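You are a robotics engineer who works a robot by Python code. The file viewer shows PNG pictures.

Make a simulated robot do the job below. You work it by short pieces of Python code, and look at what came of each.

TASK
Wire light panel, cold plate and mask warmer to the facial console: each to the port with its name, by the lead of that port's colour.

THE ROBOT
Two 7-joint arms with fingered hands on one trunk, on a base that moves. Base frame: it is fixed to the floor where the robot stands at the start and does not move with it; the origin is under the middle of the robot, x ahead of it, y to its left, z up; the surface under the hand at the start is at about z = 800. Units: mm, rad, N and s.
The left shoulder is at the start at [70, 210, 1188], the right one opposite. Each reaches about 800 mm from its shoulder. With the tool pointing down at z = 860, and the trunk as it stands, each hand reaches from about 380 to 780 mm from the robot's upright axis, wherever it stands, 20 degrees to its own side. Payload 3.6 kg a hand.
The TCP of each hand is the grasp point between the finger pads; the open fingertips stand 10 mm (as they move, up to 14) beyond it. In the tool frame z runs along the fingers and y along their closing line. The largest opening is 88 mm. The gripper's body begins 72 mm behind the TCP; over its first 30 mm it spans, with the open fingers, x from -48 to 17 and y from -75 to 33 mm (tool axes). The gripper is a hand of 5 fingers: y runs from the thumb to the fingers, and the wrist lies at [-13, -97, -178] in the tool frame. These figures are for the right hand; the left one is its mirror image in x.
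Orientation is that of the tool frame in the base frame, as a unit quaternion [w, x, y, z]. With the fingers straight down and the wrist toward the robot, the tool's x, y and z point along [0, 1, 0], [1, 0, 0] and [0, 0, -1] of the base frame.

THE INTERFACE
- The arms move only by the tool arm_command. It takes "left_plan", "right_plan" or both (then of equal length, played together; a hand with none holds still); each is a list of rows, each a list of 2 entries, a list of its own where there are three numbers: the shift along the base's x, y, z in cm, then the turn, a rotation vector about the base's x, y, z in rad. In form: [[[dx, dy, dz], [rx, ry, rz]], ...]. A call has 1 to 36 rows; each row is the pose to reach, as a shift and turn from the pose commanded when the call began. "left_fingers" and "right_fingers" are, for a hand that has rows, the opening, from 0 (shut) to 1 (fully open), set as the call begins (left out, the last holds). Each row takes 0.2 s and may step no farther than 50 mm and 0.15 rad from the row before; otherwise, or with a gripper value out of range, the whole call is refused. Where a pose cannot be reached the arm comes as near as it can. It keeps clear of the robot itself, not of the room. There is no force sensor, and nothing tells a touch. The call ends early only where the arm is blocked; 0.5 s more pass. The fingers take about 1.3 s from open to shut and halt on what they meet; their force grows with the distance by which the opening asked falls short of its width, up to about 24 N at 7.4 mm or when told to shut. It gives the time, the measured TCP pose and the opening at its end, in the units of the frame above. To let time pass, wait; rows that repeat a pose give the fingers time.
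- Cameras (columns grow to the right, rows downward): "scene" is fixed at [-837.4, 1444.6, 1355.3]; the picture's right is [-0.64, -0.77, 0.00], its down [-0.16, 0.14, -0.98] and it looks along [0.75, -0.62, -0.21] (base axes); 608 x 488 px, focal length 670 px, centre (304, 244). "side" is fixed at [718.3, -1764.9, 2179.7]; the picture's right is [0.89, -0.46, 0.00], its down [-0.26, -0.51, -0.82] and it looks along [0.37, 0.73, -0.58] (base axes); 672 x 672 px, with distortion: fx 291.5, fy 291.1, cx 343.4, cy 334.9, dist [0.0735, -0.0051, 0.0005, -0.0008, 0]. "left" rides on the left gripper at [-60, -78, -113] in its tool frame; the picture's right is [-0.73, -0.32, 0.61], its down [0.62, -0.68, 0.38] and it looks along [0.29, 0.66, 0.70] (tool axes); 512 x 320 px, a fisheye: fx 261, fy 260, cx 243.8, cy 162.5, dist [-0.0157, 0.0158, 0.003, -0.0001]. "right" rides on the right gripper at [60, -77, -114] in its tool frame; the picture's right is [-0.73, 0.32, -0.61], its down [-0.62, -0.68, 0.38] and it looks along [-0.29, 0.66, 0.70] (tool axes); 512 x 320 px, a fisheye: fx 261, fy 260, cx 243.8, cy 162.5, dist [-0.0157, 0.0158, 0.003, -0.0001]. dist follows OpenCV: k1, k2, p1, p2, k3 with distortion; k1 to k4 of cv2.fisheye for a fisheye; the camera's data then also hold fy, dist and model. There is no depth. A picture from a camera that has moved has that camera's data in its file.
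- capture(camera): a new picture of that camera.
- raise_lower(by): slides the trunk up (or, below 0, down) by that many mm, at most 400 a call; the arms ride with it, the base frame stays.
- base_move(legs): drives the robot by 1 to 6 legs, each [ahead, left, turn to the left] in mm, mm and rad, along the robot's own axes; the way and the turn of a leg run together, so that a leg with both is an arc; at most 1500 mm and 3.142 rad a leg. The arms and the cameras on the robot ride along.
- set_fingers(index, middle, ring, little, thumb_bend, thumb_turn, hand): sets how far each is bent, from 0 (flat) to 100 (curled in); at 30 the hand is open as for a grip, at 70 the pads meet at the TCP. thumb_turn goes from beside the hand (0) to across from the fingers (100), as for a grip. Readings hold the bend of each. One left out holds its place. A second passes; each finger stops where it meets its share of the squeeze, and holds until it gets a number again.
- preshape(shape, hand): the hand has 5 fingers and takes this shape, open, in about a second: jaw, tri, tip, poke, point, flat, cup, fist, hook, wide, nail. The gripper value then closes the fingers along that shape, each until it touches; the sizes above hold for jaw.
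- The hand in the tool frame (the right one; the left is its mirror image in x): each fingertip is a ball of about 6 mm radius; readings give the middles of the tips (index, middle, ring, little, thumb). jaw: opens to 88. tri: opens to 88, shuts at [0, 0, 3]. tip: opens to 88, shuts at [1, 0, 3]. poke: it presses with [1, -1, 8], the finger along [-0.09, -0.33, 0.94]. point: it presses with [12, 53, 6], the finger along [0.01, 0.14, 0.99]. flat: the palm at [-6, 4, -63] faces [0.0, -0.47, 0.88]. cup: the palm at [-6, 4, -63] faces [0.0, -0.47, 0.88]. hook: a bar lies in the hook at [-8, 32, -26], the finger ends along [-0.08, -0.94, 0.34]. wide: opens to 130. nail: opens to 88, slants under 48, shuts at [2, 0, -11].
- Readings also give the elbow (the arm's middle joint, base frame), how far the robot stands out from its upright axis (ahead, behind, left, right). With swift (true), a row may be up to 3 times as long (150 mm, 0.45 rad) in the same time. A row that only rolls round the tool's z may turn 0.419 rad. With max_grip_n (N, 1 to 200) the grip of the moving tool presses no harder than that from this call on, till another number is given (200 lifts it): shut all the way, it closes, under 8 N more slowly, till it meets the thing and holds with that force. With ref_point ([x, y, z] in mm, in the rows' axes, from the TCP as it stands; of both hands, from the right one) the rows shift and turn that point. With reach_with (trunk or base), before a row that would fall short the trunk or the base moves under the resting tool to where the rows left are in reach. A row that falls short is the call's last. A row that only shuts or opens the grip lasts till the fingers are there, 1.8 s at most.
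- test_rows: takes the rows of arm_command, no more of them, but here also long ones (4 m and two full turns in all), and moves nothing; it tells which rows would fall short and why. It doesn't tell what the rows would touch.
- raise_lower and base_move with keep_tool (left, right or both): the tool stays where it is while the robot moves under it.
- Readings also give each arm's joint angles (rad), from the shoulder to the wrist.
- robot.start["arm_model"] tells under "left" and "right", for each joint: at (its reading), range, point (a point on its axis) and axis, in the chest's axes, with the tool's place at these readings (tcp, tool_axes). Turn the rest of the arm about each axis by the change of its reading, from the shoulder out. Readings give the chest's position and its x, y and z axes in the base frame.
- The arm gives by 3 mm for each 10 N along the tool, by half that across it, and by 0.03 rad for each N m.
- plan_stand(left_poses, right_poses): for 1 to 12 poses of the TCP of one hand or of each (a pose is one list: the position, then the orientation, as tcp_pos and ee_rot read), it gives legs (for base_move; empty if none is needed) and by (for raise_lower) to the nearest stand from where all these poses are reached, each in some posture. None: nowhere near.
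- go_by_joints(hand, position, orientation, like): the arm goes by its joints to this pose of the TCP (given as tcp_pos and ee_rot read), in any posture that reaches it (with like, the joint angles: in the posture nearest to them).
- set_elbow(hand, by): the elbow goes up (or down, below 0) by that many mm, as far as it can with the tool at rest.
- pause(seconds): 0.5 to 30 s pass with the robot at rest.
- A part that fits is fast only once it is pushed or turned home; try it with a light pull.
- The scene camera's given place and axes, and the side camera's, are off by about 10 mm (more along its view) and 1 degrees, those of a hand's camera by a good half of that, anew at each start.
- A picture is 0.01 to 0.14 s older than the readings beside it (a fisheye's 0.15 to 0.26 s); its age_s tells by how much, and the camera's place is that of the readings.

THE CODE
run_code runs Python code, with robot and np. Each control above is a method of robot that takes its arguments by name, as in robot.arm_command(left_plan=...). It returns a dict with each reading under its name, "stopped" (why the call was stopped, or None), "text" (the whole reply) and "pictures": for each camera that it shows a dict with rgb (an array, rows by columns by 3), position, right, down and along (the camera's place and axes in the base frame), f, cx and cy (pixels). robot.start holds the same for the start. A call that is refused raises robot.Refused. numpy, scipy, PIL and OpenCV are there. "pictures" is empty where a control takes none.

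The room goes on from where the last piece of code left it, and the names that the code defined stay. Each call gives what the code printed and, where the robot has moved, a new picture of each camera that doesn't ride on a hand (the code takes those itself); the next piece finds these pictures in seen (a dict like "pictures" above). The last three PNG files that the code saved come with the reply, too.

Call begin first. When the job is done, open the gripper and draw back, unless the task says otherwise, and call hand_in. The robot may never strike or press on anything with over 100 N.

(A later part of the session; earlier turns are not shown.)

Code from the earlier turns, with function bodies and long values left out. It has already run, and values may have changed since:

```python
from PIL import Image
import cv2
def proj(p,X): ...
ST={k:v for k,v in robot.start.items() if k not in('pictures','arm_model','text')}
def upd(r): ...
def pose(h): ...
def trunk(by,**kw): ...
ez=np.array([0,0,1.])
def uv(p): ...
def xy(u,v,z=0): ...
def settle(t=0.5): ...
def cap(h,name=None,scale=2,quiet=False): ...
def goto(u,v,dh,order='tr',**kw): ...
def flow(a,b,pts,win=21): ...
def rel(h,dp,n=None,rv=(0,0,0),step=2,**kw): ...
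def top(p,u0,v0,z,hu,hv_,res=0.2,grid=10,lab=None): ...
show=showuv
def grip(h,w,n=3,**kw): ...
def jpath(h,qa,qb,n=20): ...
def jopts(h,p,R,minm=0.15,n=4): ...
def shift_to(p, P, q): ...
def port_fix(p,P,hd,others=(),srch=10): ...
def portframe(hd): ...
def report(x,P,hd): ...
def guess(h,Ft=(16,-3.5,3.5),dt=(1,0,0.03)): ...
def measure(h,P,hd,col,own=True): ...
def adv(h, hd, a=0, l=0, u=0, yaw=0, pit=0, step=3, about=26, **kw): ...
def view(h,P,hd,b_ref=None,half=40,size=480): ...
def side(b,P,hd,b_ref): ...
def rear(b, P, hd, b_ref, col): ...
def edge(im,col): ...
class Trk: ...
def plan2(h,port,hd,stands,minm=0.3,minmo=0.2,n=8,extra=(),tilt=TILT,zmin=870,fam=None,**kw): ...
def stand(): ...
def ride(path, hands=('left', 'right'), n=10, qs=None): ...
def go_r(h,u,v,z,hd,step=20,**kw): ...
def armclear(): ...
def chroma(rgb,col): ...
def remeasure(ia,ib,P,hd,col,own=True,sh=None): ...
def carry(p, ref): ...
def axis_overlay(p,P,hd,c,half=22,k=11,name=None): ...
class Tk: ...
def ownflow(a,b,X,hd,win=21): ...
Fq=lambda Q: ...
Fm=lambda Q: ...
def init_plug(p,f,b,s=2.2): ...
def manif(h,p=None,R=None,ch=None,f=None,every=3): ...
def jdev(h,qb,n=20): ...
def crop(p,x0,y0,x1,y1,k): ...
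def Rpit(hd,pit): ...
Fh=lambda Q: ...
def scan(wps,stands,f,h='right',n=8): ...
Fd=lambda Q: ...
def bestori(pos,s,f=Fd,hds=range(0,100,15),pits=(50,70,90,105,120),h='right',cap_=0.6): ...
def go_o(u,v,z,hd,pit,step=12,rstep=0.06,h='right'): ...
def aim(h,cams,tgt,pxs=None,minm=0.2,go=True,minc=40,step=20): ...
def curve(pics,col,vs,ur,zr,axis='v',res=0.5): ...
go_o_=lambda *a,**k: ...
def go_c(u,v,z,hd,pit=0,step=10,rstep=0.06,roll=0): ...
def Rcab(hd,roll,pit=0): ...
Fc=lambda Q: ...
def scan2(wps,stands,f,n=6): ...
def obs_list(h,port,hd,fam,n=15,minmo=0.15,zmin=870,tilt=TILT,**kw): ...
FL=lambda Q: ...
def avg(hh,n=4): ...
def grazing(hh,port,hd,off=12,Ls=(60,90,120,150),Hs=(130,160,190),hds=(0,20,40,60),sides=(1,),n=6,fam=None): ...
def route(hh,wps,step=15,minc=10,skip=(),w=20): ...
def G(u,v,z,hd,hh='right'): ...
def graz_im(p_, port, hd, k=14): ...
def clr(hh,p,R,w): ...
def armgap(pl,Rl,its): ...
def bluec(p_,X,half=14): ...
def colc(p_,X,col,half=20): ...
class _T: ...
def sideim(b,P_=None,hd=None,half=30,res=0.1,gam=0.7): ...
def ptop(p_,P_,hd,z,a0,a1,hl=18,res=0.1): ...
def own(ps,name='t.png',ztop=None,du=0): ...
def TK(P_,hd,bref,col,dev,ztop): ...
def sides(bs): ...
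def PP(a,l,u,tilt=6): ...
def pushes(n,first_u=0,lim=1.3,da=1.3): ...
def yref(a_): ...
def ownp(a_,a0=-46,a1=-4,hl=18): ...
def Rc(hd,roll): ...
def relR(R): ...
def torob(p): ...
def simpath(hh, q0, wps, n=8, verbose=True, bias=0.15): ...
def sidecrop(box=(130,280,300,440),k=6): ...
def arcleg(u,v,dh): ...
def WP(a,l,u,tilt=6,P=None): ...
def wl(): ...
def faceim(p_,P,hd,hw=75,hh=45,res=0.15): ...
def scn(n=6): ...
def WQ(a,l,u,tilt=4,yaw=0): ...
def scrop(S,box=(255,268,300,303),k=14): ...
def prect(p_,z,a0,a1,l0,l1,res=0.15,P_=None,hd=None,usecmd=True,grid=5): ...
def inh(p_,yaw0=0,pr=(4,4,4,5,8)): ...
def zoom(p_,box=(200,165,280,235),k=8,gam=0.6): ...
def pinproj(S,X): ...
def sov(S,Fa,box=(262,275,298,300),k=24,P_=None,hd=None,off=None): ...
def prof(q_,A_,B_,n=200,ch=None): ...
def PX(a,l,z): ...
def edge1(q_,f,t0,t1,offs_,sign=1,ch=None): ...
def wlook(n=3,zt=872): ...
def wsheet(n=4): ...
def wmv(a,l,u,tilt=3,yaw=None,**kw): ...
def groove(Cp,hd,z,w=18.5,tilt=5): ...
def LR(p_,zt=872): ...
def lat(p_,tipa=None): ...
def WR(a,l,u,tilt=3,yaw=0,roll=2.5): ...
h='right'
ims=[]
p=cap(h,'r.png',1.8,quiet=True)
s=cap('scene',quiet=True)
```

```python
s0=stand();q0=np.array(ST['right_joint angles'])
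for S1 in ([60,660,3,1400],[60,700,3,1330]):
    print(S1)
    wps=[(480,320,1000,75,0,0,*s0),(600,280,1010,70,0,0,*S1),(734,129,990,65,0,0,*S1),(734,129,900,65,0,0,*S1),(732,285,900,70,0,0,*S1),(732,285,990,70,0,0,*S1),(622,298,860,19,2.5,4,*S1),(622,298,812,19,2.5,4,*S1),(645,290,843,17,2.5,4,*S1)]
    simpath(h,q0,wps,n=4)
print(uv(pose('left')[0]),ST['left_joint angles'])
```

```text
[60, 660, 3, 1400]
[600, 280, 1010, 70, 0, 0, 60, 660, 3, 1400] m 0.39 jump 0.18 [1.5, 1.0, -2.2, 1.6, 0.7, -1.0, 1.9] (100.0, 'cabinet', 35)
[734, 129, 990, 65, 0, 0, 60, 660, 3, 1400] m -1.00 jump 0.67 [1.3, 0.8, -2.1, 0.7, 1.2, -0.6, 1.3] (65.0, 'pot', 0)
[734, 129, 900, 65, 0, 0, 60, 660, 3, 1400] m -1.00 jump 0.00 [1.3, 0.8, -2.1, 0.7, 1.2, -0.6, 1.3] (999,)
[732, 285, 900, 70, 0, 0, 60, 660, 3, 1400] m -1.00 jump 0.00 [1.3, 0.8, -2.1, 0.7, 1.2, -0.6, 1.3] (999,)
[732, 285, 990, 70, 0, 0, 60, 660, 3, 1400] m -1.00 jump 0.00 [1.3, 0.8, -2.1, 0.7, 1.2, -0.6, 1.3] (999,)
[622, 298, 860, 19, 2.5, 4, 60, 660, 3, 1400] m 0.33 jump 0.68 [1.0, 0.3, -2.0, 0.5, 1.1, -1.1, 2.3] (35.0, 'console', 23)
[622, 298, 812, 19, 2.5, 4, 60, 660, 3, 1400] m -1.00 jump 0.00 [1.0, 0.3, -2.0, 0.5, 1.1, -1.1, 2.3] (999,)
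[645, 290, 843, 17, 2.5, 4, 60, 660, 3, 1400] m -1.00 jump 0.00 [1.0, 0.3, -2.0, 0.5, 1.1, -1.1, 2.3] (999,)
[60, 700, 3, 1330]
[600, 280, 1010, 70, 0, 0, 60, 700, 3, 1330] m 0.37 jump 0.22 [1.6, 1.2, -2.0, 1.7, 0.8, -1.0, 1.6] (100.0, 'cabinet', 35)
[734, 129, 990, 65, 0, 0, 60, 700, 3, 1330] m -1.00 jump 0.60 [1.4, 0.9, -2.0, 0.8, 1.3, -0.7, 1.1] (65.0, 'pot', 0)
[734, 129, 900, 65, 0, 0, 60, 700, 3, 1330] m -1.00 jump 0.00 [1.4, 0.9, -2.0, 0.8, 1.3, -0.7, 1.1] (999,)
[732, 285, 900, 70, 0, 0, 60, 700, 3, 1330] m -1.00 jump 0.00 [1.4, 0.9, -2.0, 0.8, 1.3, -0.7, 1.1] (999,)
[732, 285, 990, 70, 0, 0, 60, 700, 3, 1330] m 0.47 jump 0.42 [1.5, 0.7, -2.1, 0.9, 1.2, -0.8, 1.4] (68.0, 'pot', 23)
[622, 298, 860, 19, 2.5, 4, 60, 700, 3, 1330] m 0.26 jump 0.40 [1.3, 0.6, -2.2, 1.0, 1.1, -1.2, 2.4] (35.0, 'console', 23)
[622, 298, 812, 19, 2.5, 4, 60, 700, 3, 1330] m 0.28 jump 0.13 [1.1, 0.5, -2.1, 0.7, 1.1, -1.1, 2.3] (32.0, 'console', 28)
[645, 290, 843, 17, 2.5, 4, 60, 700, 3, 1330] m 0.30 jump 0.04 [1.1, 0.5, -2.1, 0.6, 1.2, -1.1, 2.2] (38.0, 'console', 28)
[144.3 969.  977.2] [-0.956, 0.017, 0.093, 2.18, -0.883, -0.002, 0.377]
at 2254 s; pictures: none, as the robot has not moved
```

```python
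for S1 in ([62,580,0,1280],[62,632,4,1280],[62,600,0,1250]):
    print(S1)
    S2=S1[:3]+[1400]
    wps=[(480,320,1000,75,0,0,*s0),(600,280,1000,70,0,0,*S2),(600,280,1000,70,0,0,*S1),(734,129,990,65,0,0,*S1),(734,129,900,65,0,0,*S1),(732,285,900,70,0,0,*S1),(732,285,990,70,0,0,*S1),(622,298,860,19,2.5,4,*S1),(622,298,812,19,2.5,4,*S1),(645,290,843,17,2.5,4,*S1)]
    simpath(h,q0,wps,n=4)
```

```text
[62, 580, 0, 1280]
[600, 280, 1000, 70, 0, 0, 62, 580, 0, 1400] m 0.30 jump 0.22 [1.5, 0.8, -2.2, 1.6, 0.7, -1.1, 2.1] (97.0, 'cabinet', 35)
[600, 280, 1000, 70, 0, 0, 62, 580, 0, 1280] m 0.17 jump 0.13 [1.8, 0.9, -2.2, 1.9, 0.9, -1.2, 1.9] (112.0, 'cabinet', 35)
[734, 129, 990, 65, 0, 0, 62, 580, 0, 1280] m 0.29 jump 0.50 [1.5, 0.7, -2.0, 0.8, 1.2, -0.9, 1.2] (60.0, 'pot', 0)
[734, 129, 900, 65, 0, 0, 62, 580, 0, 1280] m 0.47 jump 0.18 [1.3, 0.5, -1.8, 0.5, 1.2, -0.8, 1.1] (-30.0, 'pot', 0)
[732, 285, 900, 70, 0, 0, 62, 580, 0, 1280] m 0.47 jump 0.29 [1.4, 0.5, -2.0, 0.9, 1.0, -0.9, 1.6] (-28.0, 'pot', 8)
[732, 285, 990, 70, 0, 0, 62, 580, 0, 1280] m 0.35 jump 0.10 [1.6, 0.6, -2.0, 1.1, 1.1, -1.1, 1.6] (68.0, 'pot', 23)
[622, 298, 860, 19, 2.5, 4, 62, 580, 0, 1280] m 0.13 jump 0.38 [1.5, 0.3, -2.4, 1.1, 1.4, -1.3, 2.6] (35.0, 'console', 23)
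[622, 298, 812, 19, 2.5, 4, 62, 580, 0, 1280] m 0.14 jump 0.07 [1.3, 0.3, -2.3, 0.9, 1.3, -1.2, 2.6] (32.0, 'console', 28)
[645, 290, 843, 17, 2.5, 4, 62, 580, 0, 1280] m 0.13 jump 0.04 [1.4, 0.3, -2.3, 0.9, 1.4, -1.3, 2.5] (38.0, 'console', 28)
[62, 632, 4, 1280]
[600, 280, 1000, 70, 0, 0, 62, 632, 4, 1400] m 0.37 jump 0.20 [1.5, 1.0, -2.2, 1.7, 0.6, -1.0, 2.0] (97.0, 'cabinet', 35)
[600, 280, 1000, 70, 0, 0, 62, 632, 4, 1280] m 0.23 jump 0.16 [1.9, 1.1, -2.3, 1.9, 0.9, -1.2, 1.8] (112.0, 'cabinet', 35)
[734, 129, 990, 65, 0, 0, 62, 632, 4, 1280] m 0.32 jump 0.60 [1.6, 0.8, -2.2, 0.8, 1.4, -0.8, 1.1] (60.0, 'pot', 0)
[734, 129, 900, 65, 0, 0, 62, 632, 4, 1280] m -1.00 jump 0.18 [1.3, 0.7, -2.0, 0.5, 1.4, -0.7, 1.0] (-8.0, 'pot', 0)
[732, 285, 900, 70, 0, 0, 62, 632, 4, 1280] m 0.36 jump 0.29 [1.4, 0.7, -2.1, 1.0, 1.0, -0.8, 1.6] (-28.0, 'pot', 8)
[732, 285, 990, 70, 0, 0, 62, 632, 4, 1280] m 0.36 jump 0.11 [1.7, 0.7, -2.2, 1.2, 1.1, -1.0, 1.6] (68.0, 'pot', 23)
[622, 298, 860, 19, 2.5, 4, 62, 632, 4, 1280] m 0.13 jump 0.36 [1.5, 0.6, -2.3, 1.2, 1.2, -1.3, 2.6] (35.0, 'console', 23)
[622, 298, 812, 19, 2.5, 4, 62, 632, 4, 1280] m 0.14 jump 0.07 [1.3, 0.5, -2.3, 1.1, 1.2, -1.2, 2.6] (32.0, 'console', 28)
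[645, 290, 843, 17, 2.5, 4, 62, 632, 4, 1280] m 0.17 jump 0.16 [1.4, 0.5, -2.4, 1.0, 1.3, -1.2, 2.5] (38.0, 'console', 28)
[62, 600, 0, 1250]
[600, 280, 1000, 70, 0, 0, 62, 600, 0, 1400] m 0.34 jump 0.20 [1.5, 0.8, -2.2, 1.6, 0.7, -1.1, 2.0] (97.0, 'cabinet', 35)
[600, 280, 1000, 70, 0, 0, 62, 600, 0, 1250] m 0.16 jump 0.17 [1.9, 1.0, -2.2, 1.9, 0.9, -1.3, 1.8] (112.0, 'cabinet', 35)
[734, 129, 990, 65, 0, 0, 62, 600, 0, 1250] m 0.28 jump 0.51 [1.6, 0.7, -2.0, 0.8, 1.2, -0.9, 1.1] (60.0, 'pot', 0)
[734, 129, 900, 65, 0, 0, 62, 600, 0, 1250] m 0.51 jump 0.14 [1.3, 0.6, -1.8, 0.6, 1.2, -0.8, 1.1] (-30.0, 'pot', 0)
[732, 285, 900, 70, 0, 0, 62, 600, 0, 1250] m 0.45 jump 0.29 [1.5, 0.5, -2.0, 1.0, 1.0, -1.0, 1.6] (-28.0, 'pot', 8)
[732, 285, 990, 70, 0, 0, 62, 600, 0, 1250] m 0.33 jump 0.09 [1.7, 0.6, -2.0, 1.2, 1.1, -1.1, 1.5] (68.0, 'pot', 23)
[622, 298, 860, 19, 2.5, 4, 62, 600, 0, 1250] m 0.12 jump 0.39 [1.6, 0.4, -2.4, 1.2, 1.4, -1.3, 2.6] (35.0, 'console', 23)
[622, 298, 812, 19, 2.5, 4, 62, 600, 0, 1250] m 0.13 jump 0.06 [1.4, 0.4, -2.4, 1.1, 1.3, -1.3, 2.6] (32.0, 'console', 28)
[645, 290, 843, 17, 2.5, 4, 62, 600, 0, 1250] m 0.12 jump 0.04 [1.5, 0.3, -2.4, 1.0, 1.4, -1.3, 2.5] (38.0, 'console', 28)
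at 2254 s; pictures: none, as the robot has not moved
```

```python
ride([[55,560,0,1400],[55,560,0,1280]],hands=('left',))
goto(-20,600,0,keep_tool='right')
go_c(600,260,1010,70,step=20)
goto(55,560,0,keep_tool='right')
go_c(690,170,1010,68,step=20)
trunk(1285-ST['chest position'][2],keep_tool='right')
r=upd(robot.preshape(shape='wide',hand='right'));print(ST['right_fingertips'],ST['right_width'])
go_c(734,129,985,65,step=12);settle()
p=cap(h,'r.png',1.8,quiet=True)
```

```text
to [55.0, 560.0, 0.0, 1400.0] left (180.0, 'cabinet', 8, np.float64(1.0)) tcp [330. 818. 978.]
  to [55.0, 560.0, 0.0, 1280.0] left (102.0, 'ltable', 0, np.float64(1.0)) tcp [330. 818. 858.]
base None [-237.2, 550.6, 0.381]
 at uv [-18.9 599.2] dh 0.3296919944843637
right uv [ 599.8  260.6 1011.8] cmd [ 600.  260. 1010.] w 28.9 q [1.34, 0.75, -1.89, 1.26, 0.79, -1.01, 1.68]
base None [-152.9, 544.8, 0.379]
 at uv [ 57.4 562.9] dh 0.21510043545820068
right uv [ 691.8  167.2 1009.2] cmd [ 690.  170. 1010.] w 28.9 q [1.3, 0.74, -1.86, 1.06, 0.86, -0.89, 1.54]
trunk None [-153.6, 545.0, 1283.5]
[[4.9, 69.8, -12.0], [-9.1, 70.3, -10.1], [-22.6, 63.1, -9.0], [-39.1, 59.5, -25.1], [-0.5, -70.3, -12.2]] 128.6
right uv [731.8 129.8 987.2] cmd [734. 129. 985.] w 129.9 q [1.45, 0.71, -1.8, 0.88, 1.05, -0.98, 1.26]
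at 2270 s; pictures: scene, side, r.png
```

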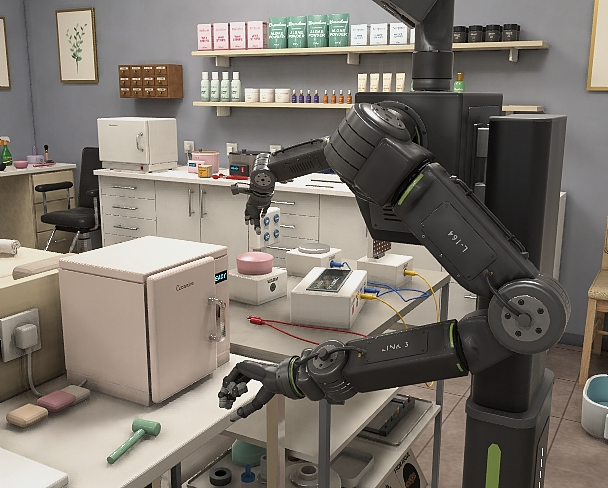

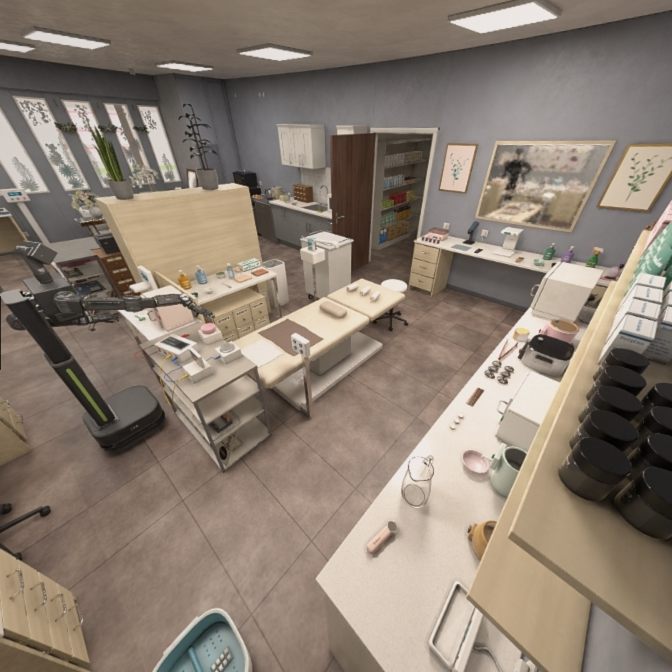

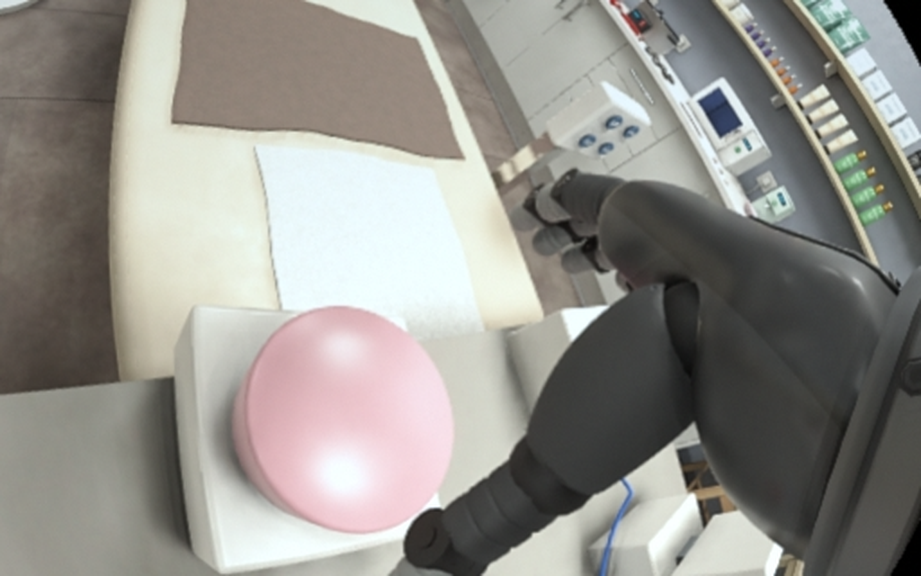

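```python
a=top(p,731,125,920,75,75,res=0.25);b=top(p,731,125,873,75,75,res=0.25)
Image.fromarray(np.hstack([a,b])).save('t.png')
```

```text
at 2270 s; pictures: t.png
```

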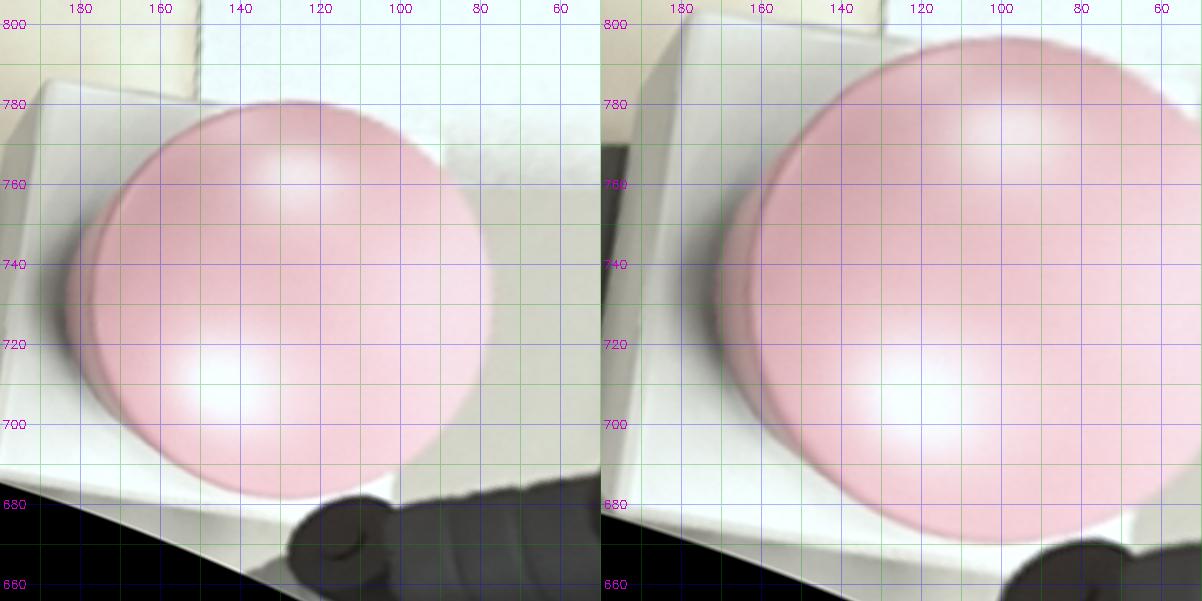

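```python
go_c(734.5,130,935,65,step=8);settle();p1=cap(h,quiet=True)
go_c(734.5,130,897,65,step=5);settle();p2=cap(h,quiet=True)
Image.fromarray(np.vstack([cv2.resize(q_['rgb'],None,fx=1.6,fy=1.6) for q_ in (p1,p2)])).save('r.png')
print(ST['right_fingertips'])
```

```text
right uv [733.4 130.5 936.5] cmd [734.5 130.  935. ] w 129.9 q [1.34, 0.64, -1.78, 0.73, 1.04, -0.88, 1.25]
right uv [733.8 129.1 897.2] cmd [734.5 130.  897. ] w 129.9 q [1.24, 0.54, -1.75, 0.54, 1.06, -0.79, 1.2]
[[4.9, 69.8, -12.0], [-8.5, 70.2, -11.0], [-22.9, 71.5, -14.5], [-37.4, 64.2, -30.4], [-0.5, -70.9, -12.7]]
at 2275 s; pictures: scene, side, r.png
```

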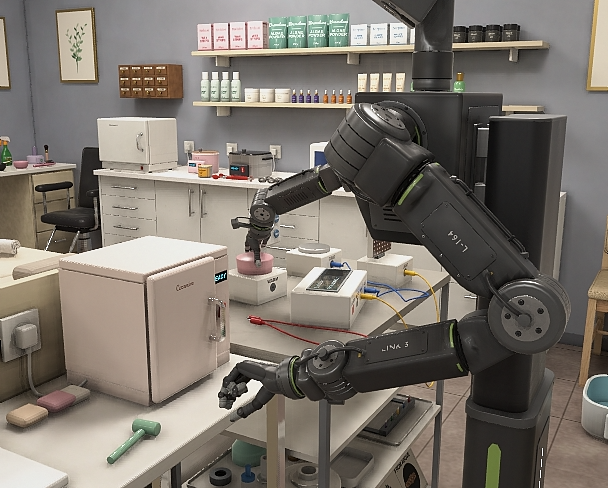

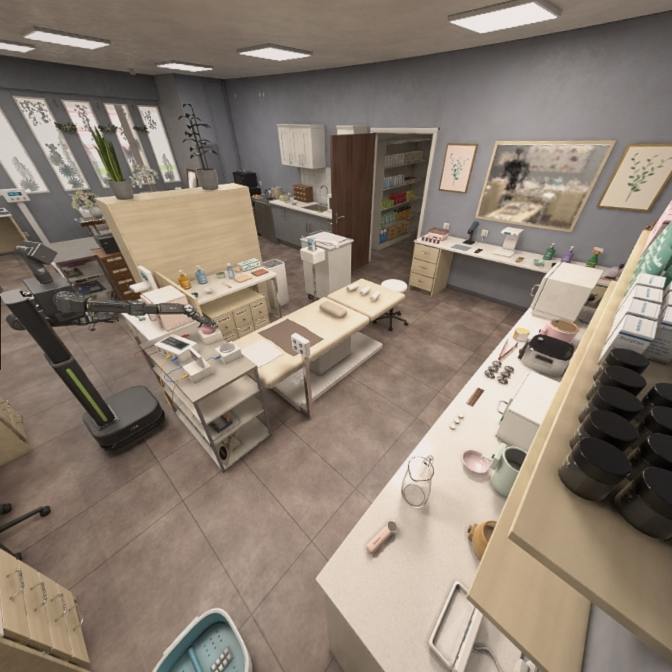

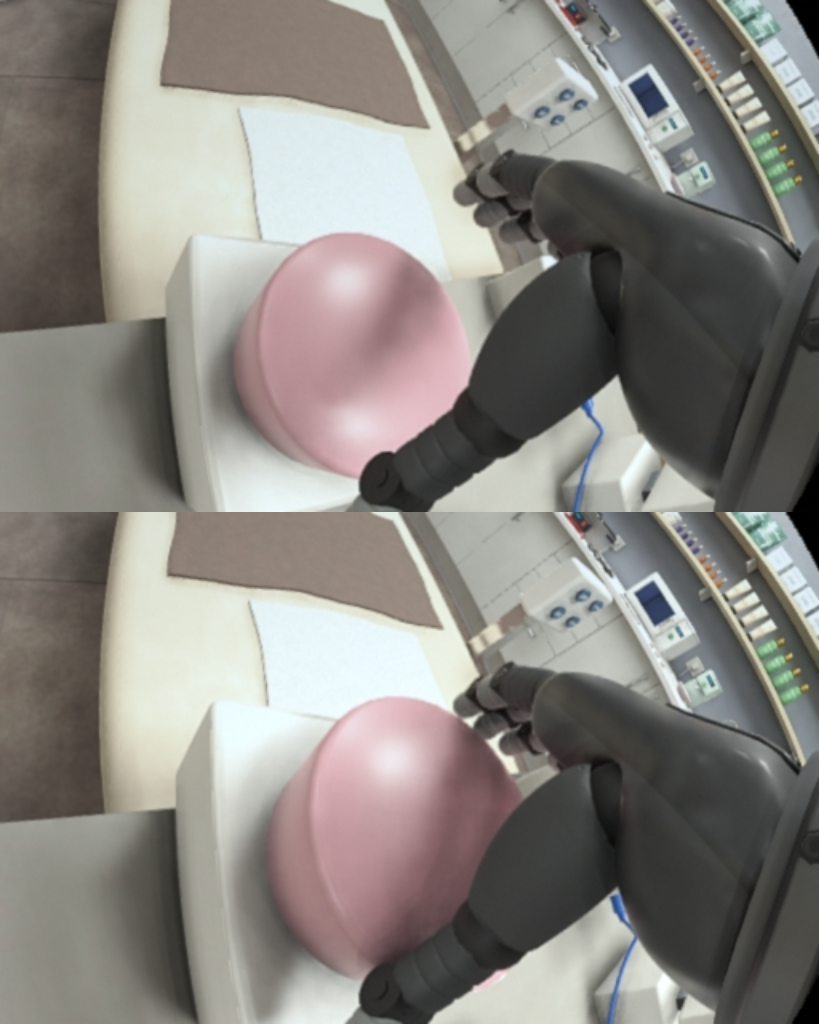

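```python
rel(h,[0,0,0],n=6,right_fingers=0.6,max_grip_n=20)
print(ST['right_width'],ST['right_bend'],ST['right_fingertips']);show(h)
p3=cap(h,'r.png',1.8,quiet=True)
```

```text
100.6 [27.0, 27.0, 29.0, 31.0, 9.0, 97.0] [[5.7, 56.2, -1.9], [-9.0, 54.0, 0.2], [-22.8, 51.1, -0.1], [-35.2, 46.9, -16.1], [-0.3, -54.2, -1.7]]
right uv [734.7 126.6 900.5] cmd [734.5 130.  897. ] w 100.6 q [1.25, 0.54, -1.75, 0.54, 1.06, -0.79, 1.19]
at 2277 s; pictures: scene, side, r.png
```

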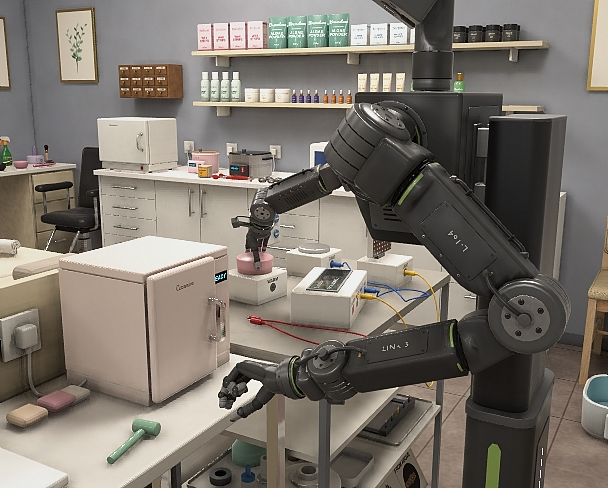

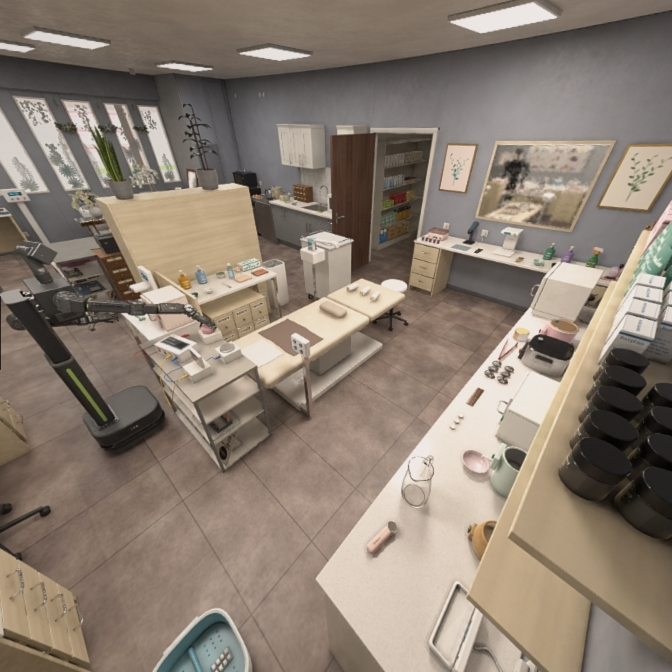

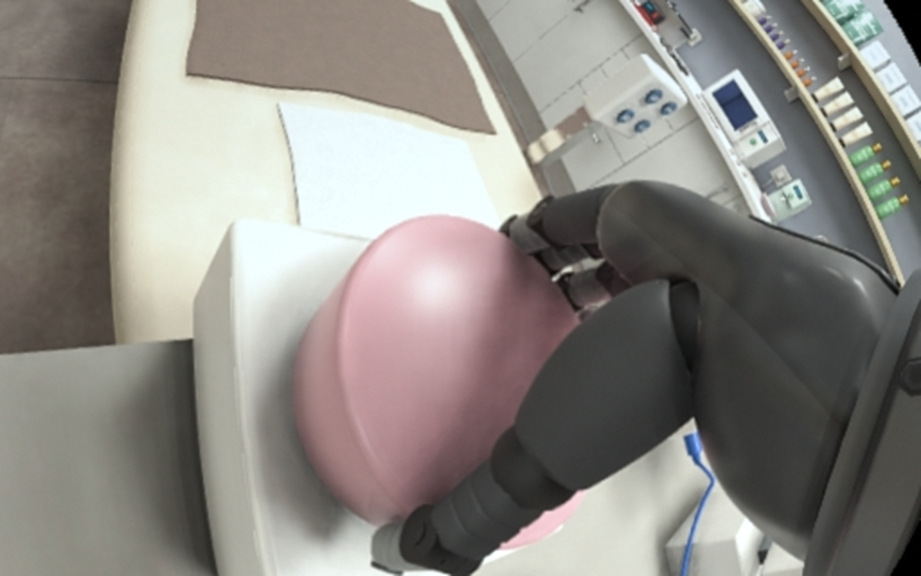

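```python
ims=[p3]
for dz in (5,5):
    rel(h,ez*dz,n=3);settle();show(h);ims.append(cap(h,quiet=True))
for q_ in ims[1:]:
    print(flow(p3,q_,[(130,125),(108,180),(60,195),(240,122),(260,250)],15), q_['st']['right_bend'])
Image.fromarray(np.vstack([cv2.resize(q_['rgb'],None,fx=1.4,fy=1.4) for q_ in ims])).save('r.png')
```

```text
right uv [734.5 128.7 899.8] cmd [734.5 130.  902. ] w 99.2 q [1.26, 0.56, -1.75, 0.58, 1.06, -0.8, 1.21]
right uv [733.9 128.6 902.7] cmd [734.5 130.  907. ] w 97.4 q [1.26, 0.57, -1.75, 0.6, 1.05, -0.82, 1.22]
[(0.52, -0.4), (0.95, -1.65), (1.74, -1.67), (-1.2, 0.09), (0.26, 1.74)] [27.0, 27.0, 29.0, 31.0, 17.0, 97.0]
[(-0.5, 1.4), (0.4, -1.81), (1.43, -1.67), (-2.76, 2.45), (0.81, 1.36)] [28.0, 28.0, 30.0, 31.0, 18.0, 97.0]
at 2280 s; pictures: scene, side, r.png
```

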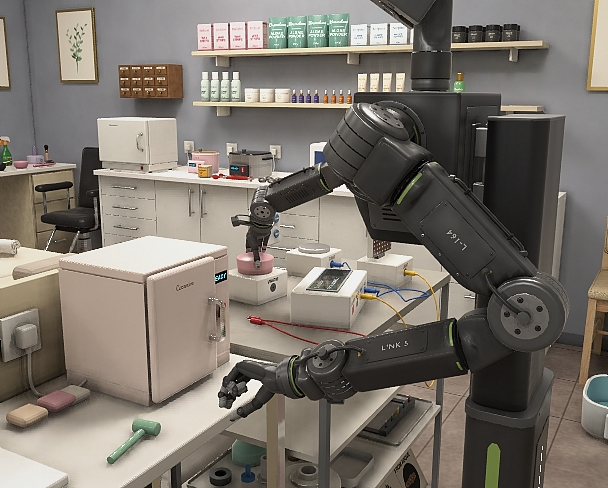

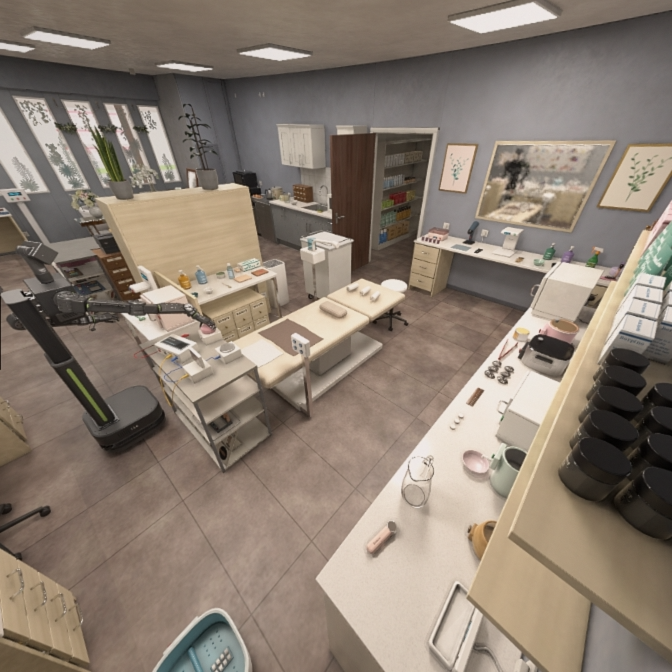

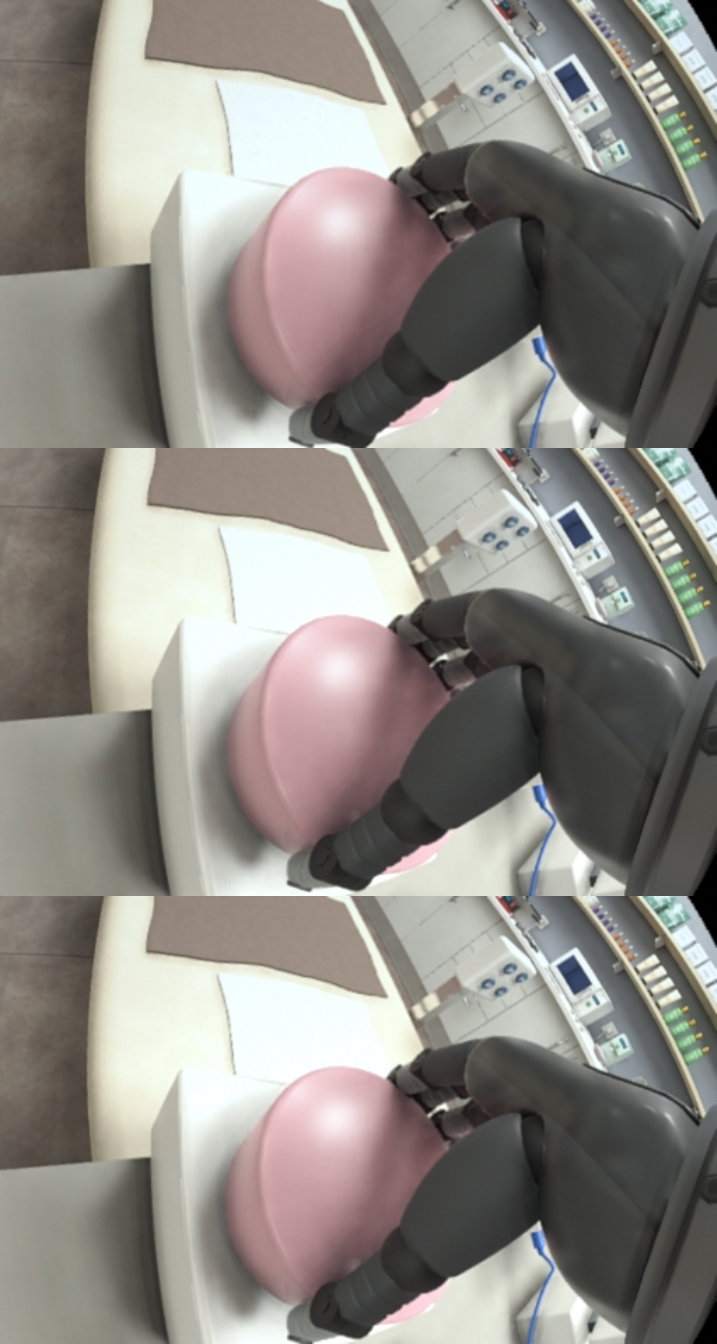

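```python
go_c(733,155,909,65,step=3);settle();p4=cap(h,'r.png',1.8,quiet=True)
print(flow(p3,p4,[(130,125),(108,180),(240,122),(260,250)],15), ST['right_bend'],ST['right_width'])
S=scn(3);Image.fromarray(scrop(S,(205,230,305,320),8)).save('s.png')
```

```text
right uv [732.5 154.5 908.8] cmd [733. 155. 909.] w 95.0 q [1.3, 0.6, -1.79, 0.76, 0.99, -0.88, 1.35]
[None, (-0.43, -1.65), None, None] [31.0, 29.0, 31.0, 31.0, 16.0, 96.0] 95.1
at 2283 s; pictures: scene, side, r.png, s.png
```

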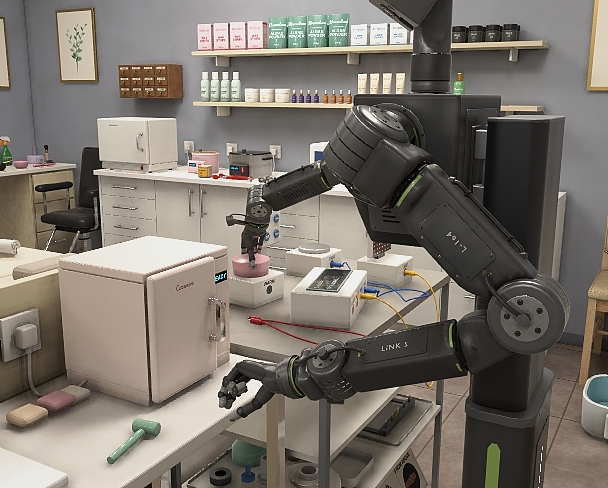

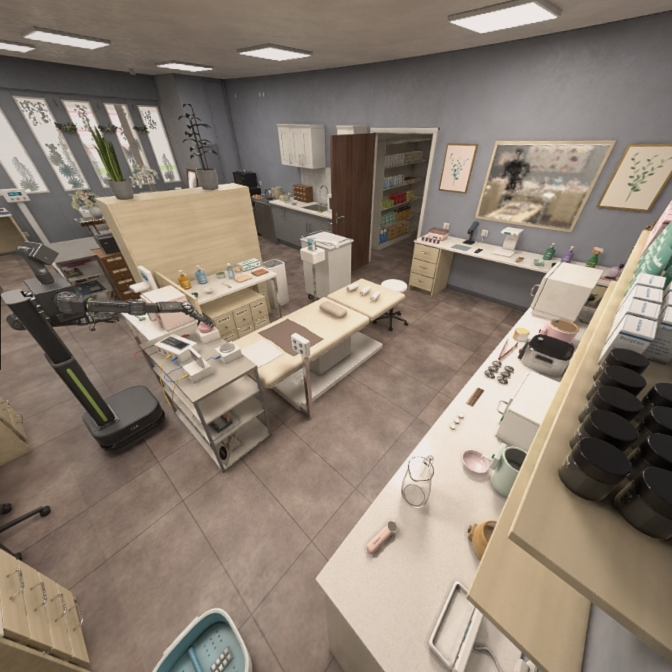

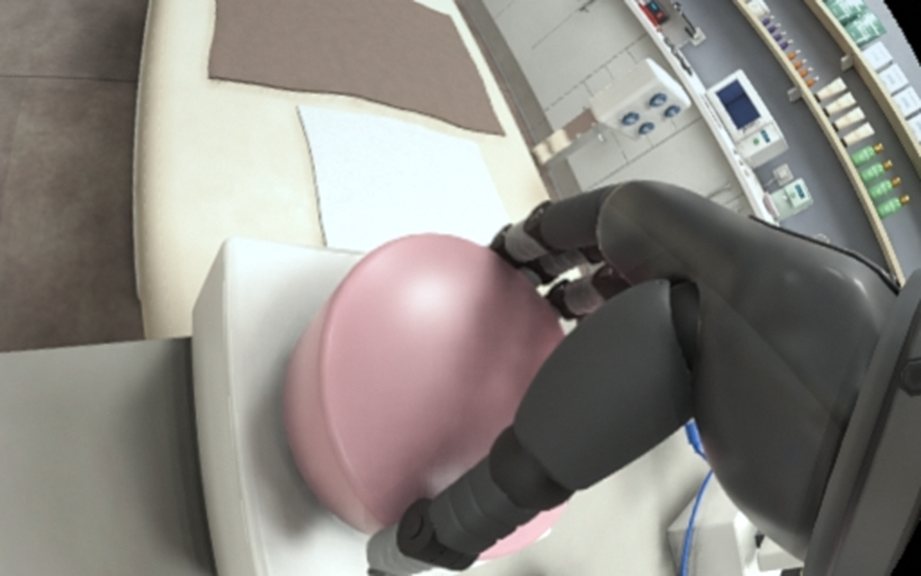

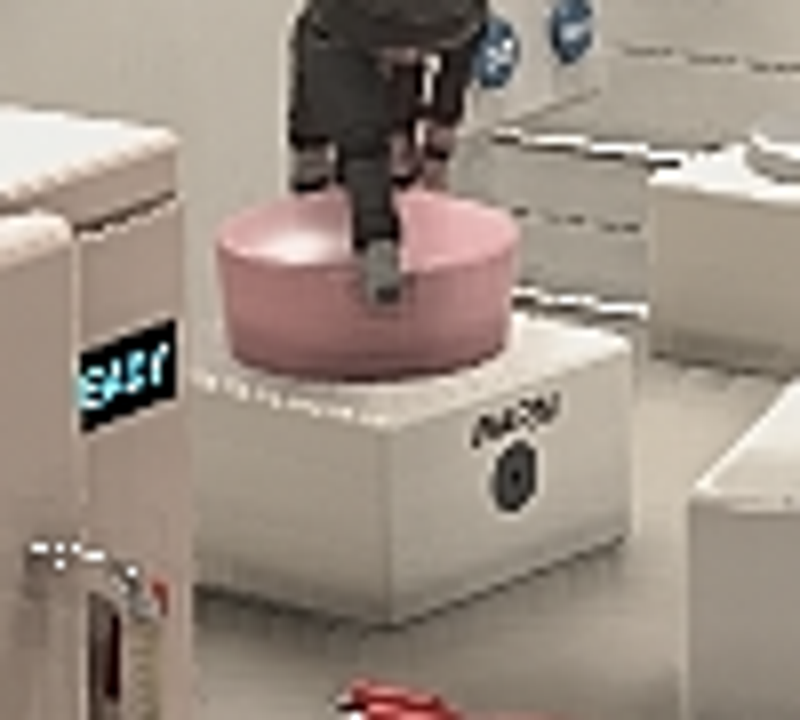

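```python
rel(h,[0,0,0],n=4,right_fingers=0.93)
go_c(732.5,152,895,65,step=4)
rel(h,[0,0,0],n=6,right_fingers=0.6,max_grip_n=20);show(h);p3=cap(h,quiet=True)
go_c(731,200,898,66,step=4);settle();p4=cap(h,quiet=True)
print(flow(p3,p4,[(130,125),(108,180),(240,122),(260,250)],15), ST['right_bend'],ST['right_width'])
Image.fromarray(np.vstack([cv2.resize(q_['rgb'],None,fx=1.5,fy=1.5) for q_ in (p3,p4)])).save('r.png')
S=scn(3);Image.fromarray(scrop(S,(205,230,305,320),8)).save('s.png')
```

```text
right uv [731.1 153.3 897.4] cmd [732.5 152.  895. ] w 121.4 q [1.26, 0.56, -1.77, 0.67, 1.0, -0.85, 1.31]
right uv [731.8 152.9 898.4] cmd [732.5 152.  895. ] w 107.5 q [1.27, 0.56, -1.77, 0.67, 1.0, -0.85, 1.31]
!! None err 7.1 {}
right uv [729.6 193.7 900.8] cmd [731. 200. 898.] w 97.6 q [1.31, 0.56, -1.84, 0.82, 0.95, -0.92, 1.47]
[(-6.3, 0.95), (10.6, -7.19), (8.49, 6.04), (-5.63, 1.56)] [28.0, 27.0, 28.0, 32.0, 15.0, 97.0] 100.2
at 2292 s; pictures: scene, side, r.png, s.png
```

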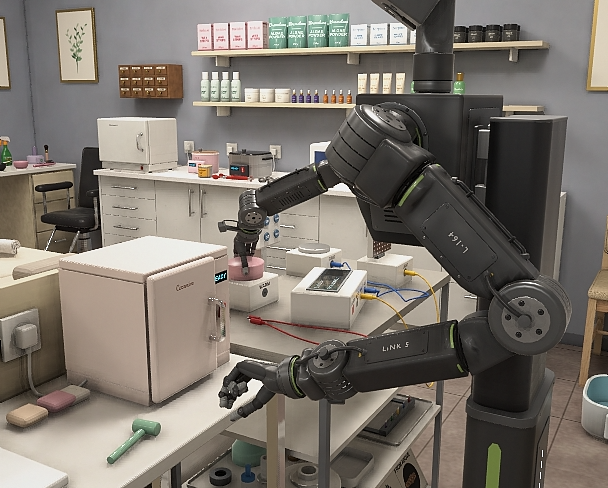

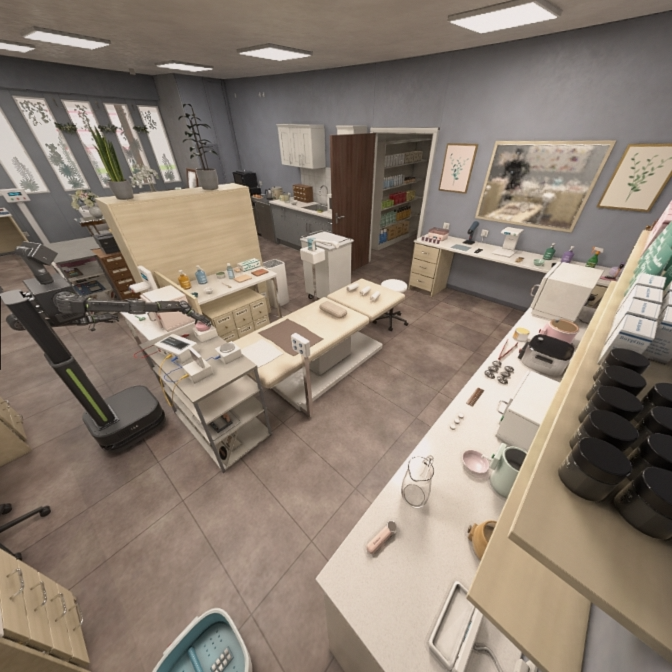

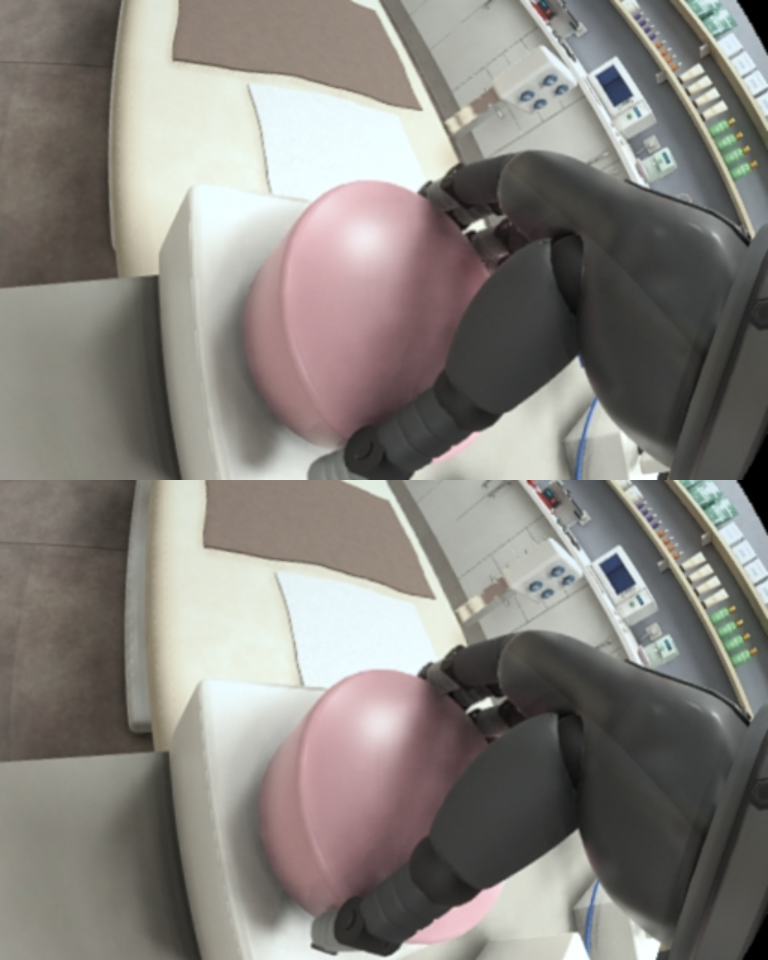

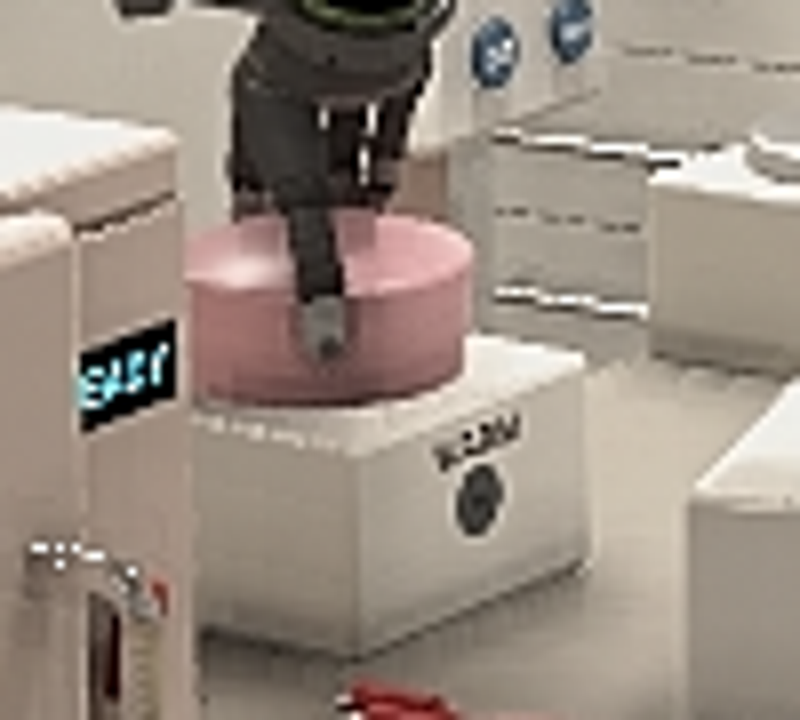

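```python
go_c(730,245,902,66,step=4);p5=cap(h,quiet=True)
go_c(729.5,290,902,66,step=4);settle();p6=cap(h,quiet=True)
print(ST['right_bend'],ST['right_width'])
go_c(729,285,900,66,step=3)
rel(h,[0,0,0],n=6,right_fingers=1.0);settle()
go_c(729,285,985,66,step=10);settle();p=cap(h,quiet=True)
Image.fromarray(np.vstack([cv2.resize(q_['rgb'],None,fx=1.5,fy=1.5) for q_ in (p6,p)])).save('r.png')
a=top(p,731,285,920,75,75,res=0.25);b=top(p,731,285,873,75,75,res=0.25)
Image.fromarray(np.hstack([a,b])).save('t.png')
```

```text
right uv [729.2 241.  903.6] cmd [730. 245. 902.] w 97.3 q [1.32, 0.52, -1.83, 0.91, 0.9, -1.01, 1.57]
!! None err 6.7 {}
right uv [730.4 285.3 906.6] cmd [729.5 290.  902. ] w 95.1 q [1.34, 0.45, -1.86, 0.94, 0.9, -1.07, 1.65]
[29.0, 29.0, 29.0, 33.0, 38.0, 97.0] 92.1
!! None err 5.7 {}
right uv [729.6 281.6 904.6] cmd [729. 285. 900.] w 90.6 q [1.34, 0.46, -1.86, 0.93, 0.91, -1.05, 1.63]
right uv [728.4 283.7 987.8] cmd [729. 285. 985.] w 129.9 q [1.48, 0.56, -1.82, 1.13, 0.95, -1.21, 1.61]
at 2305 s; pictures: scene, side, r.png, t.png
```

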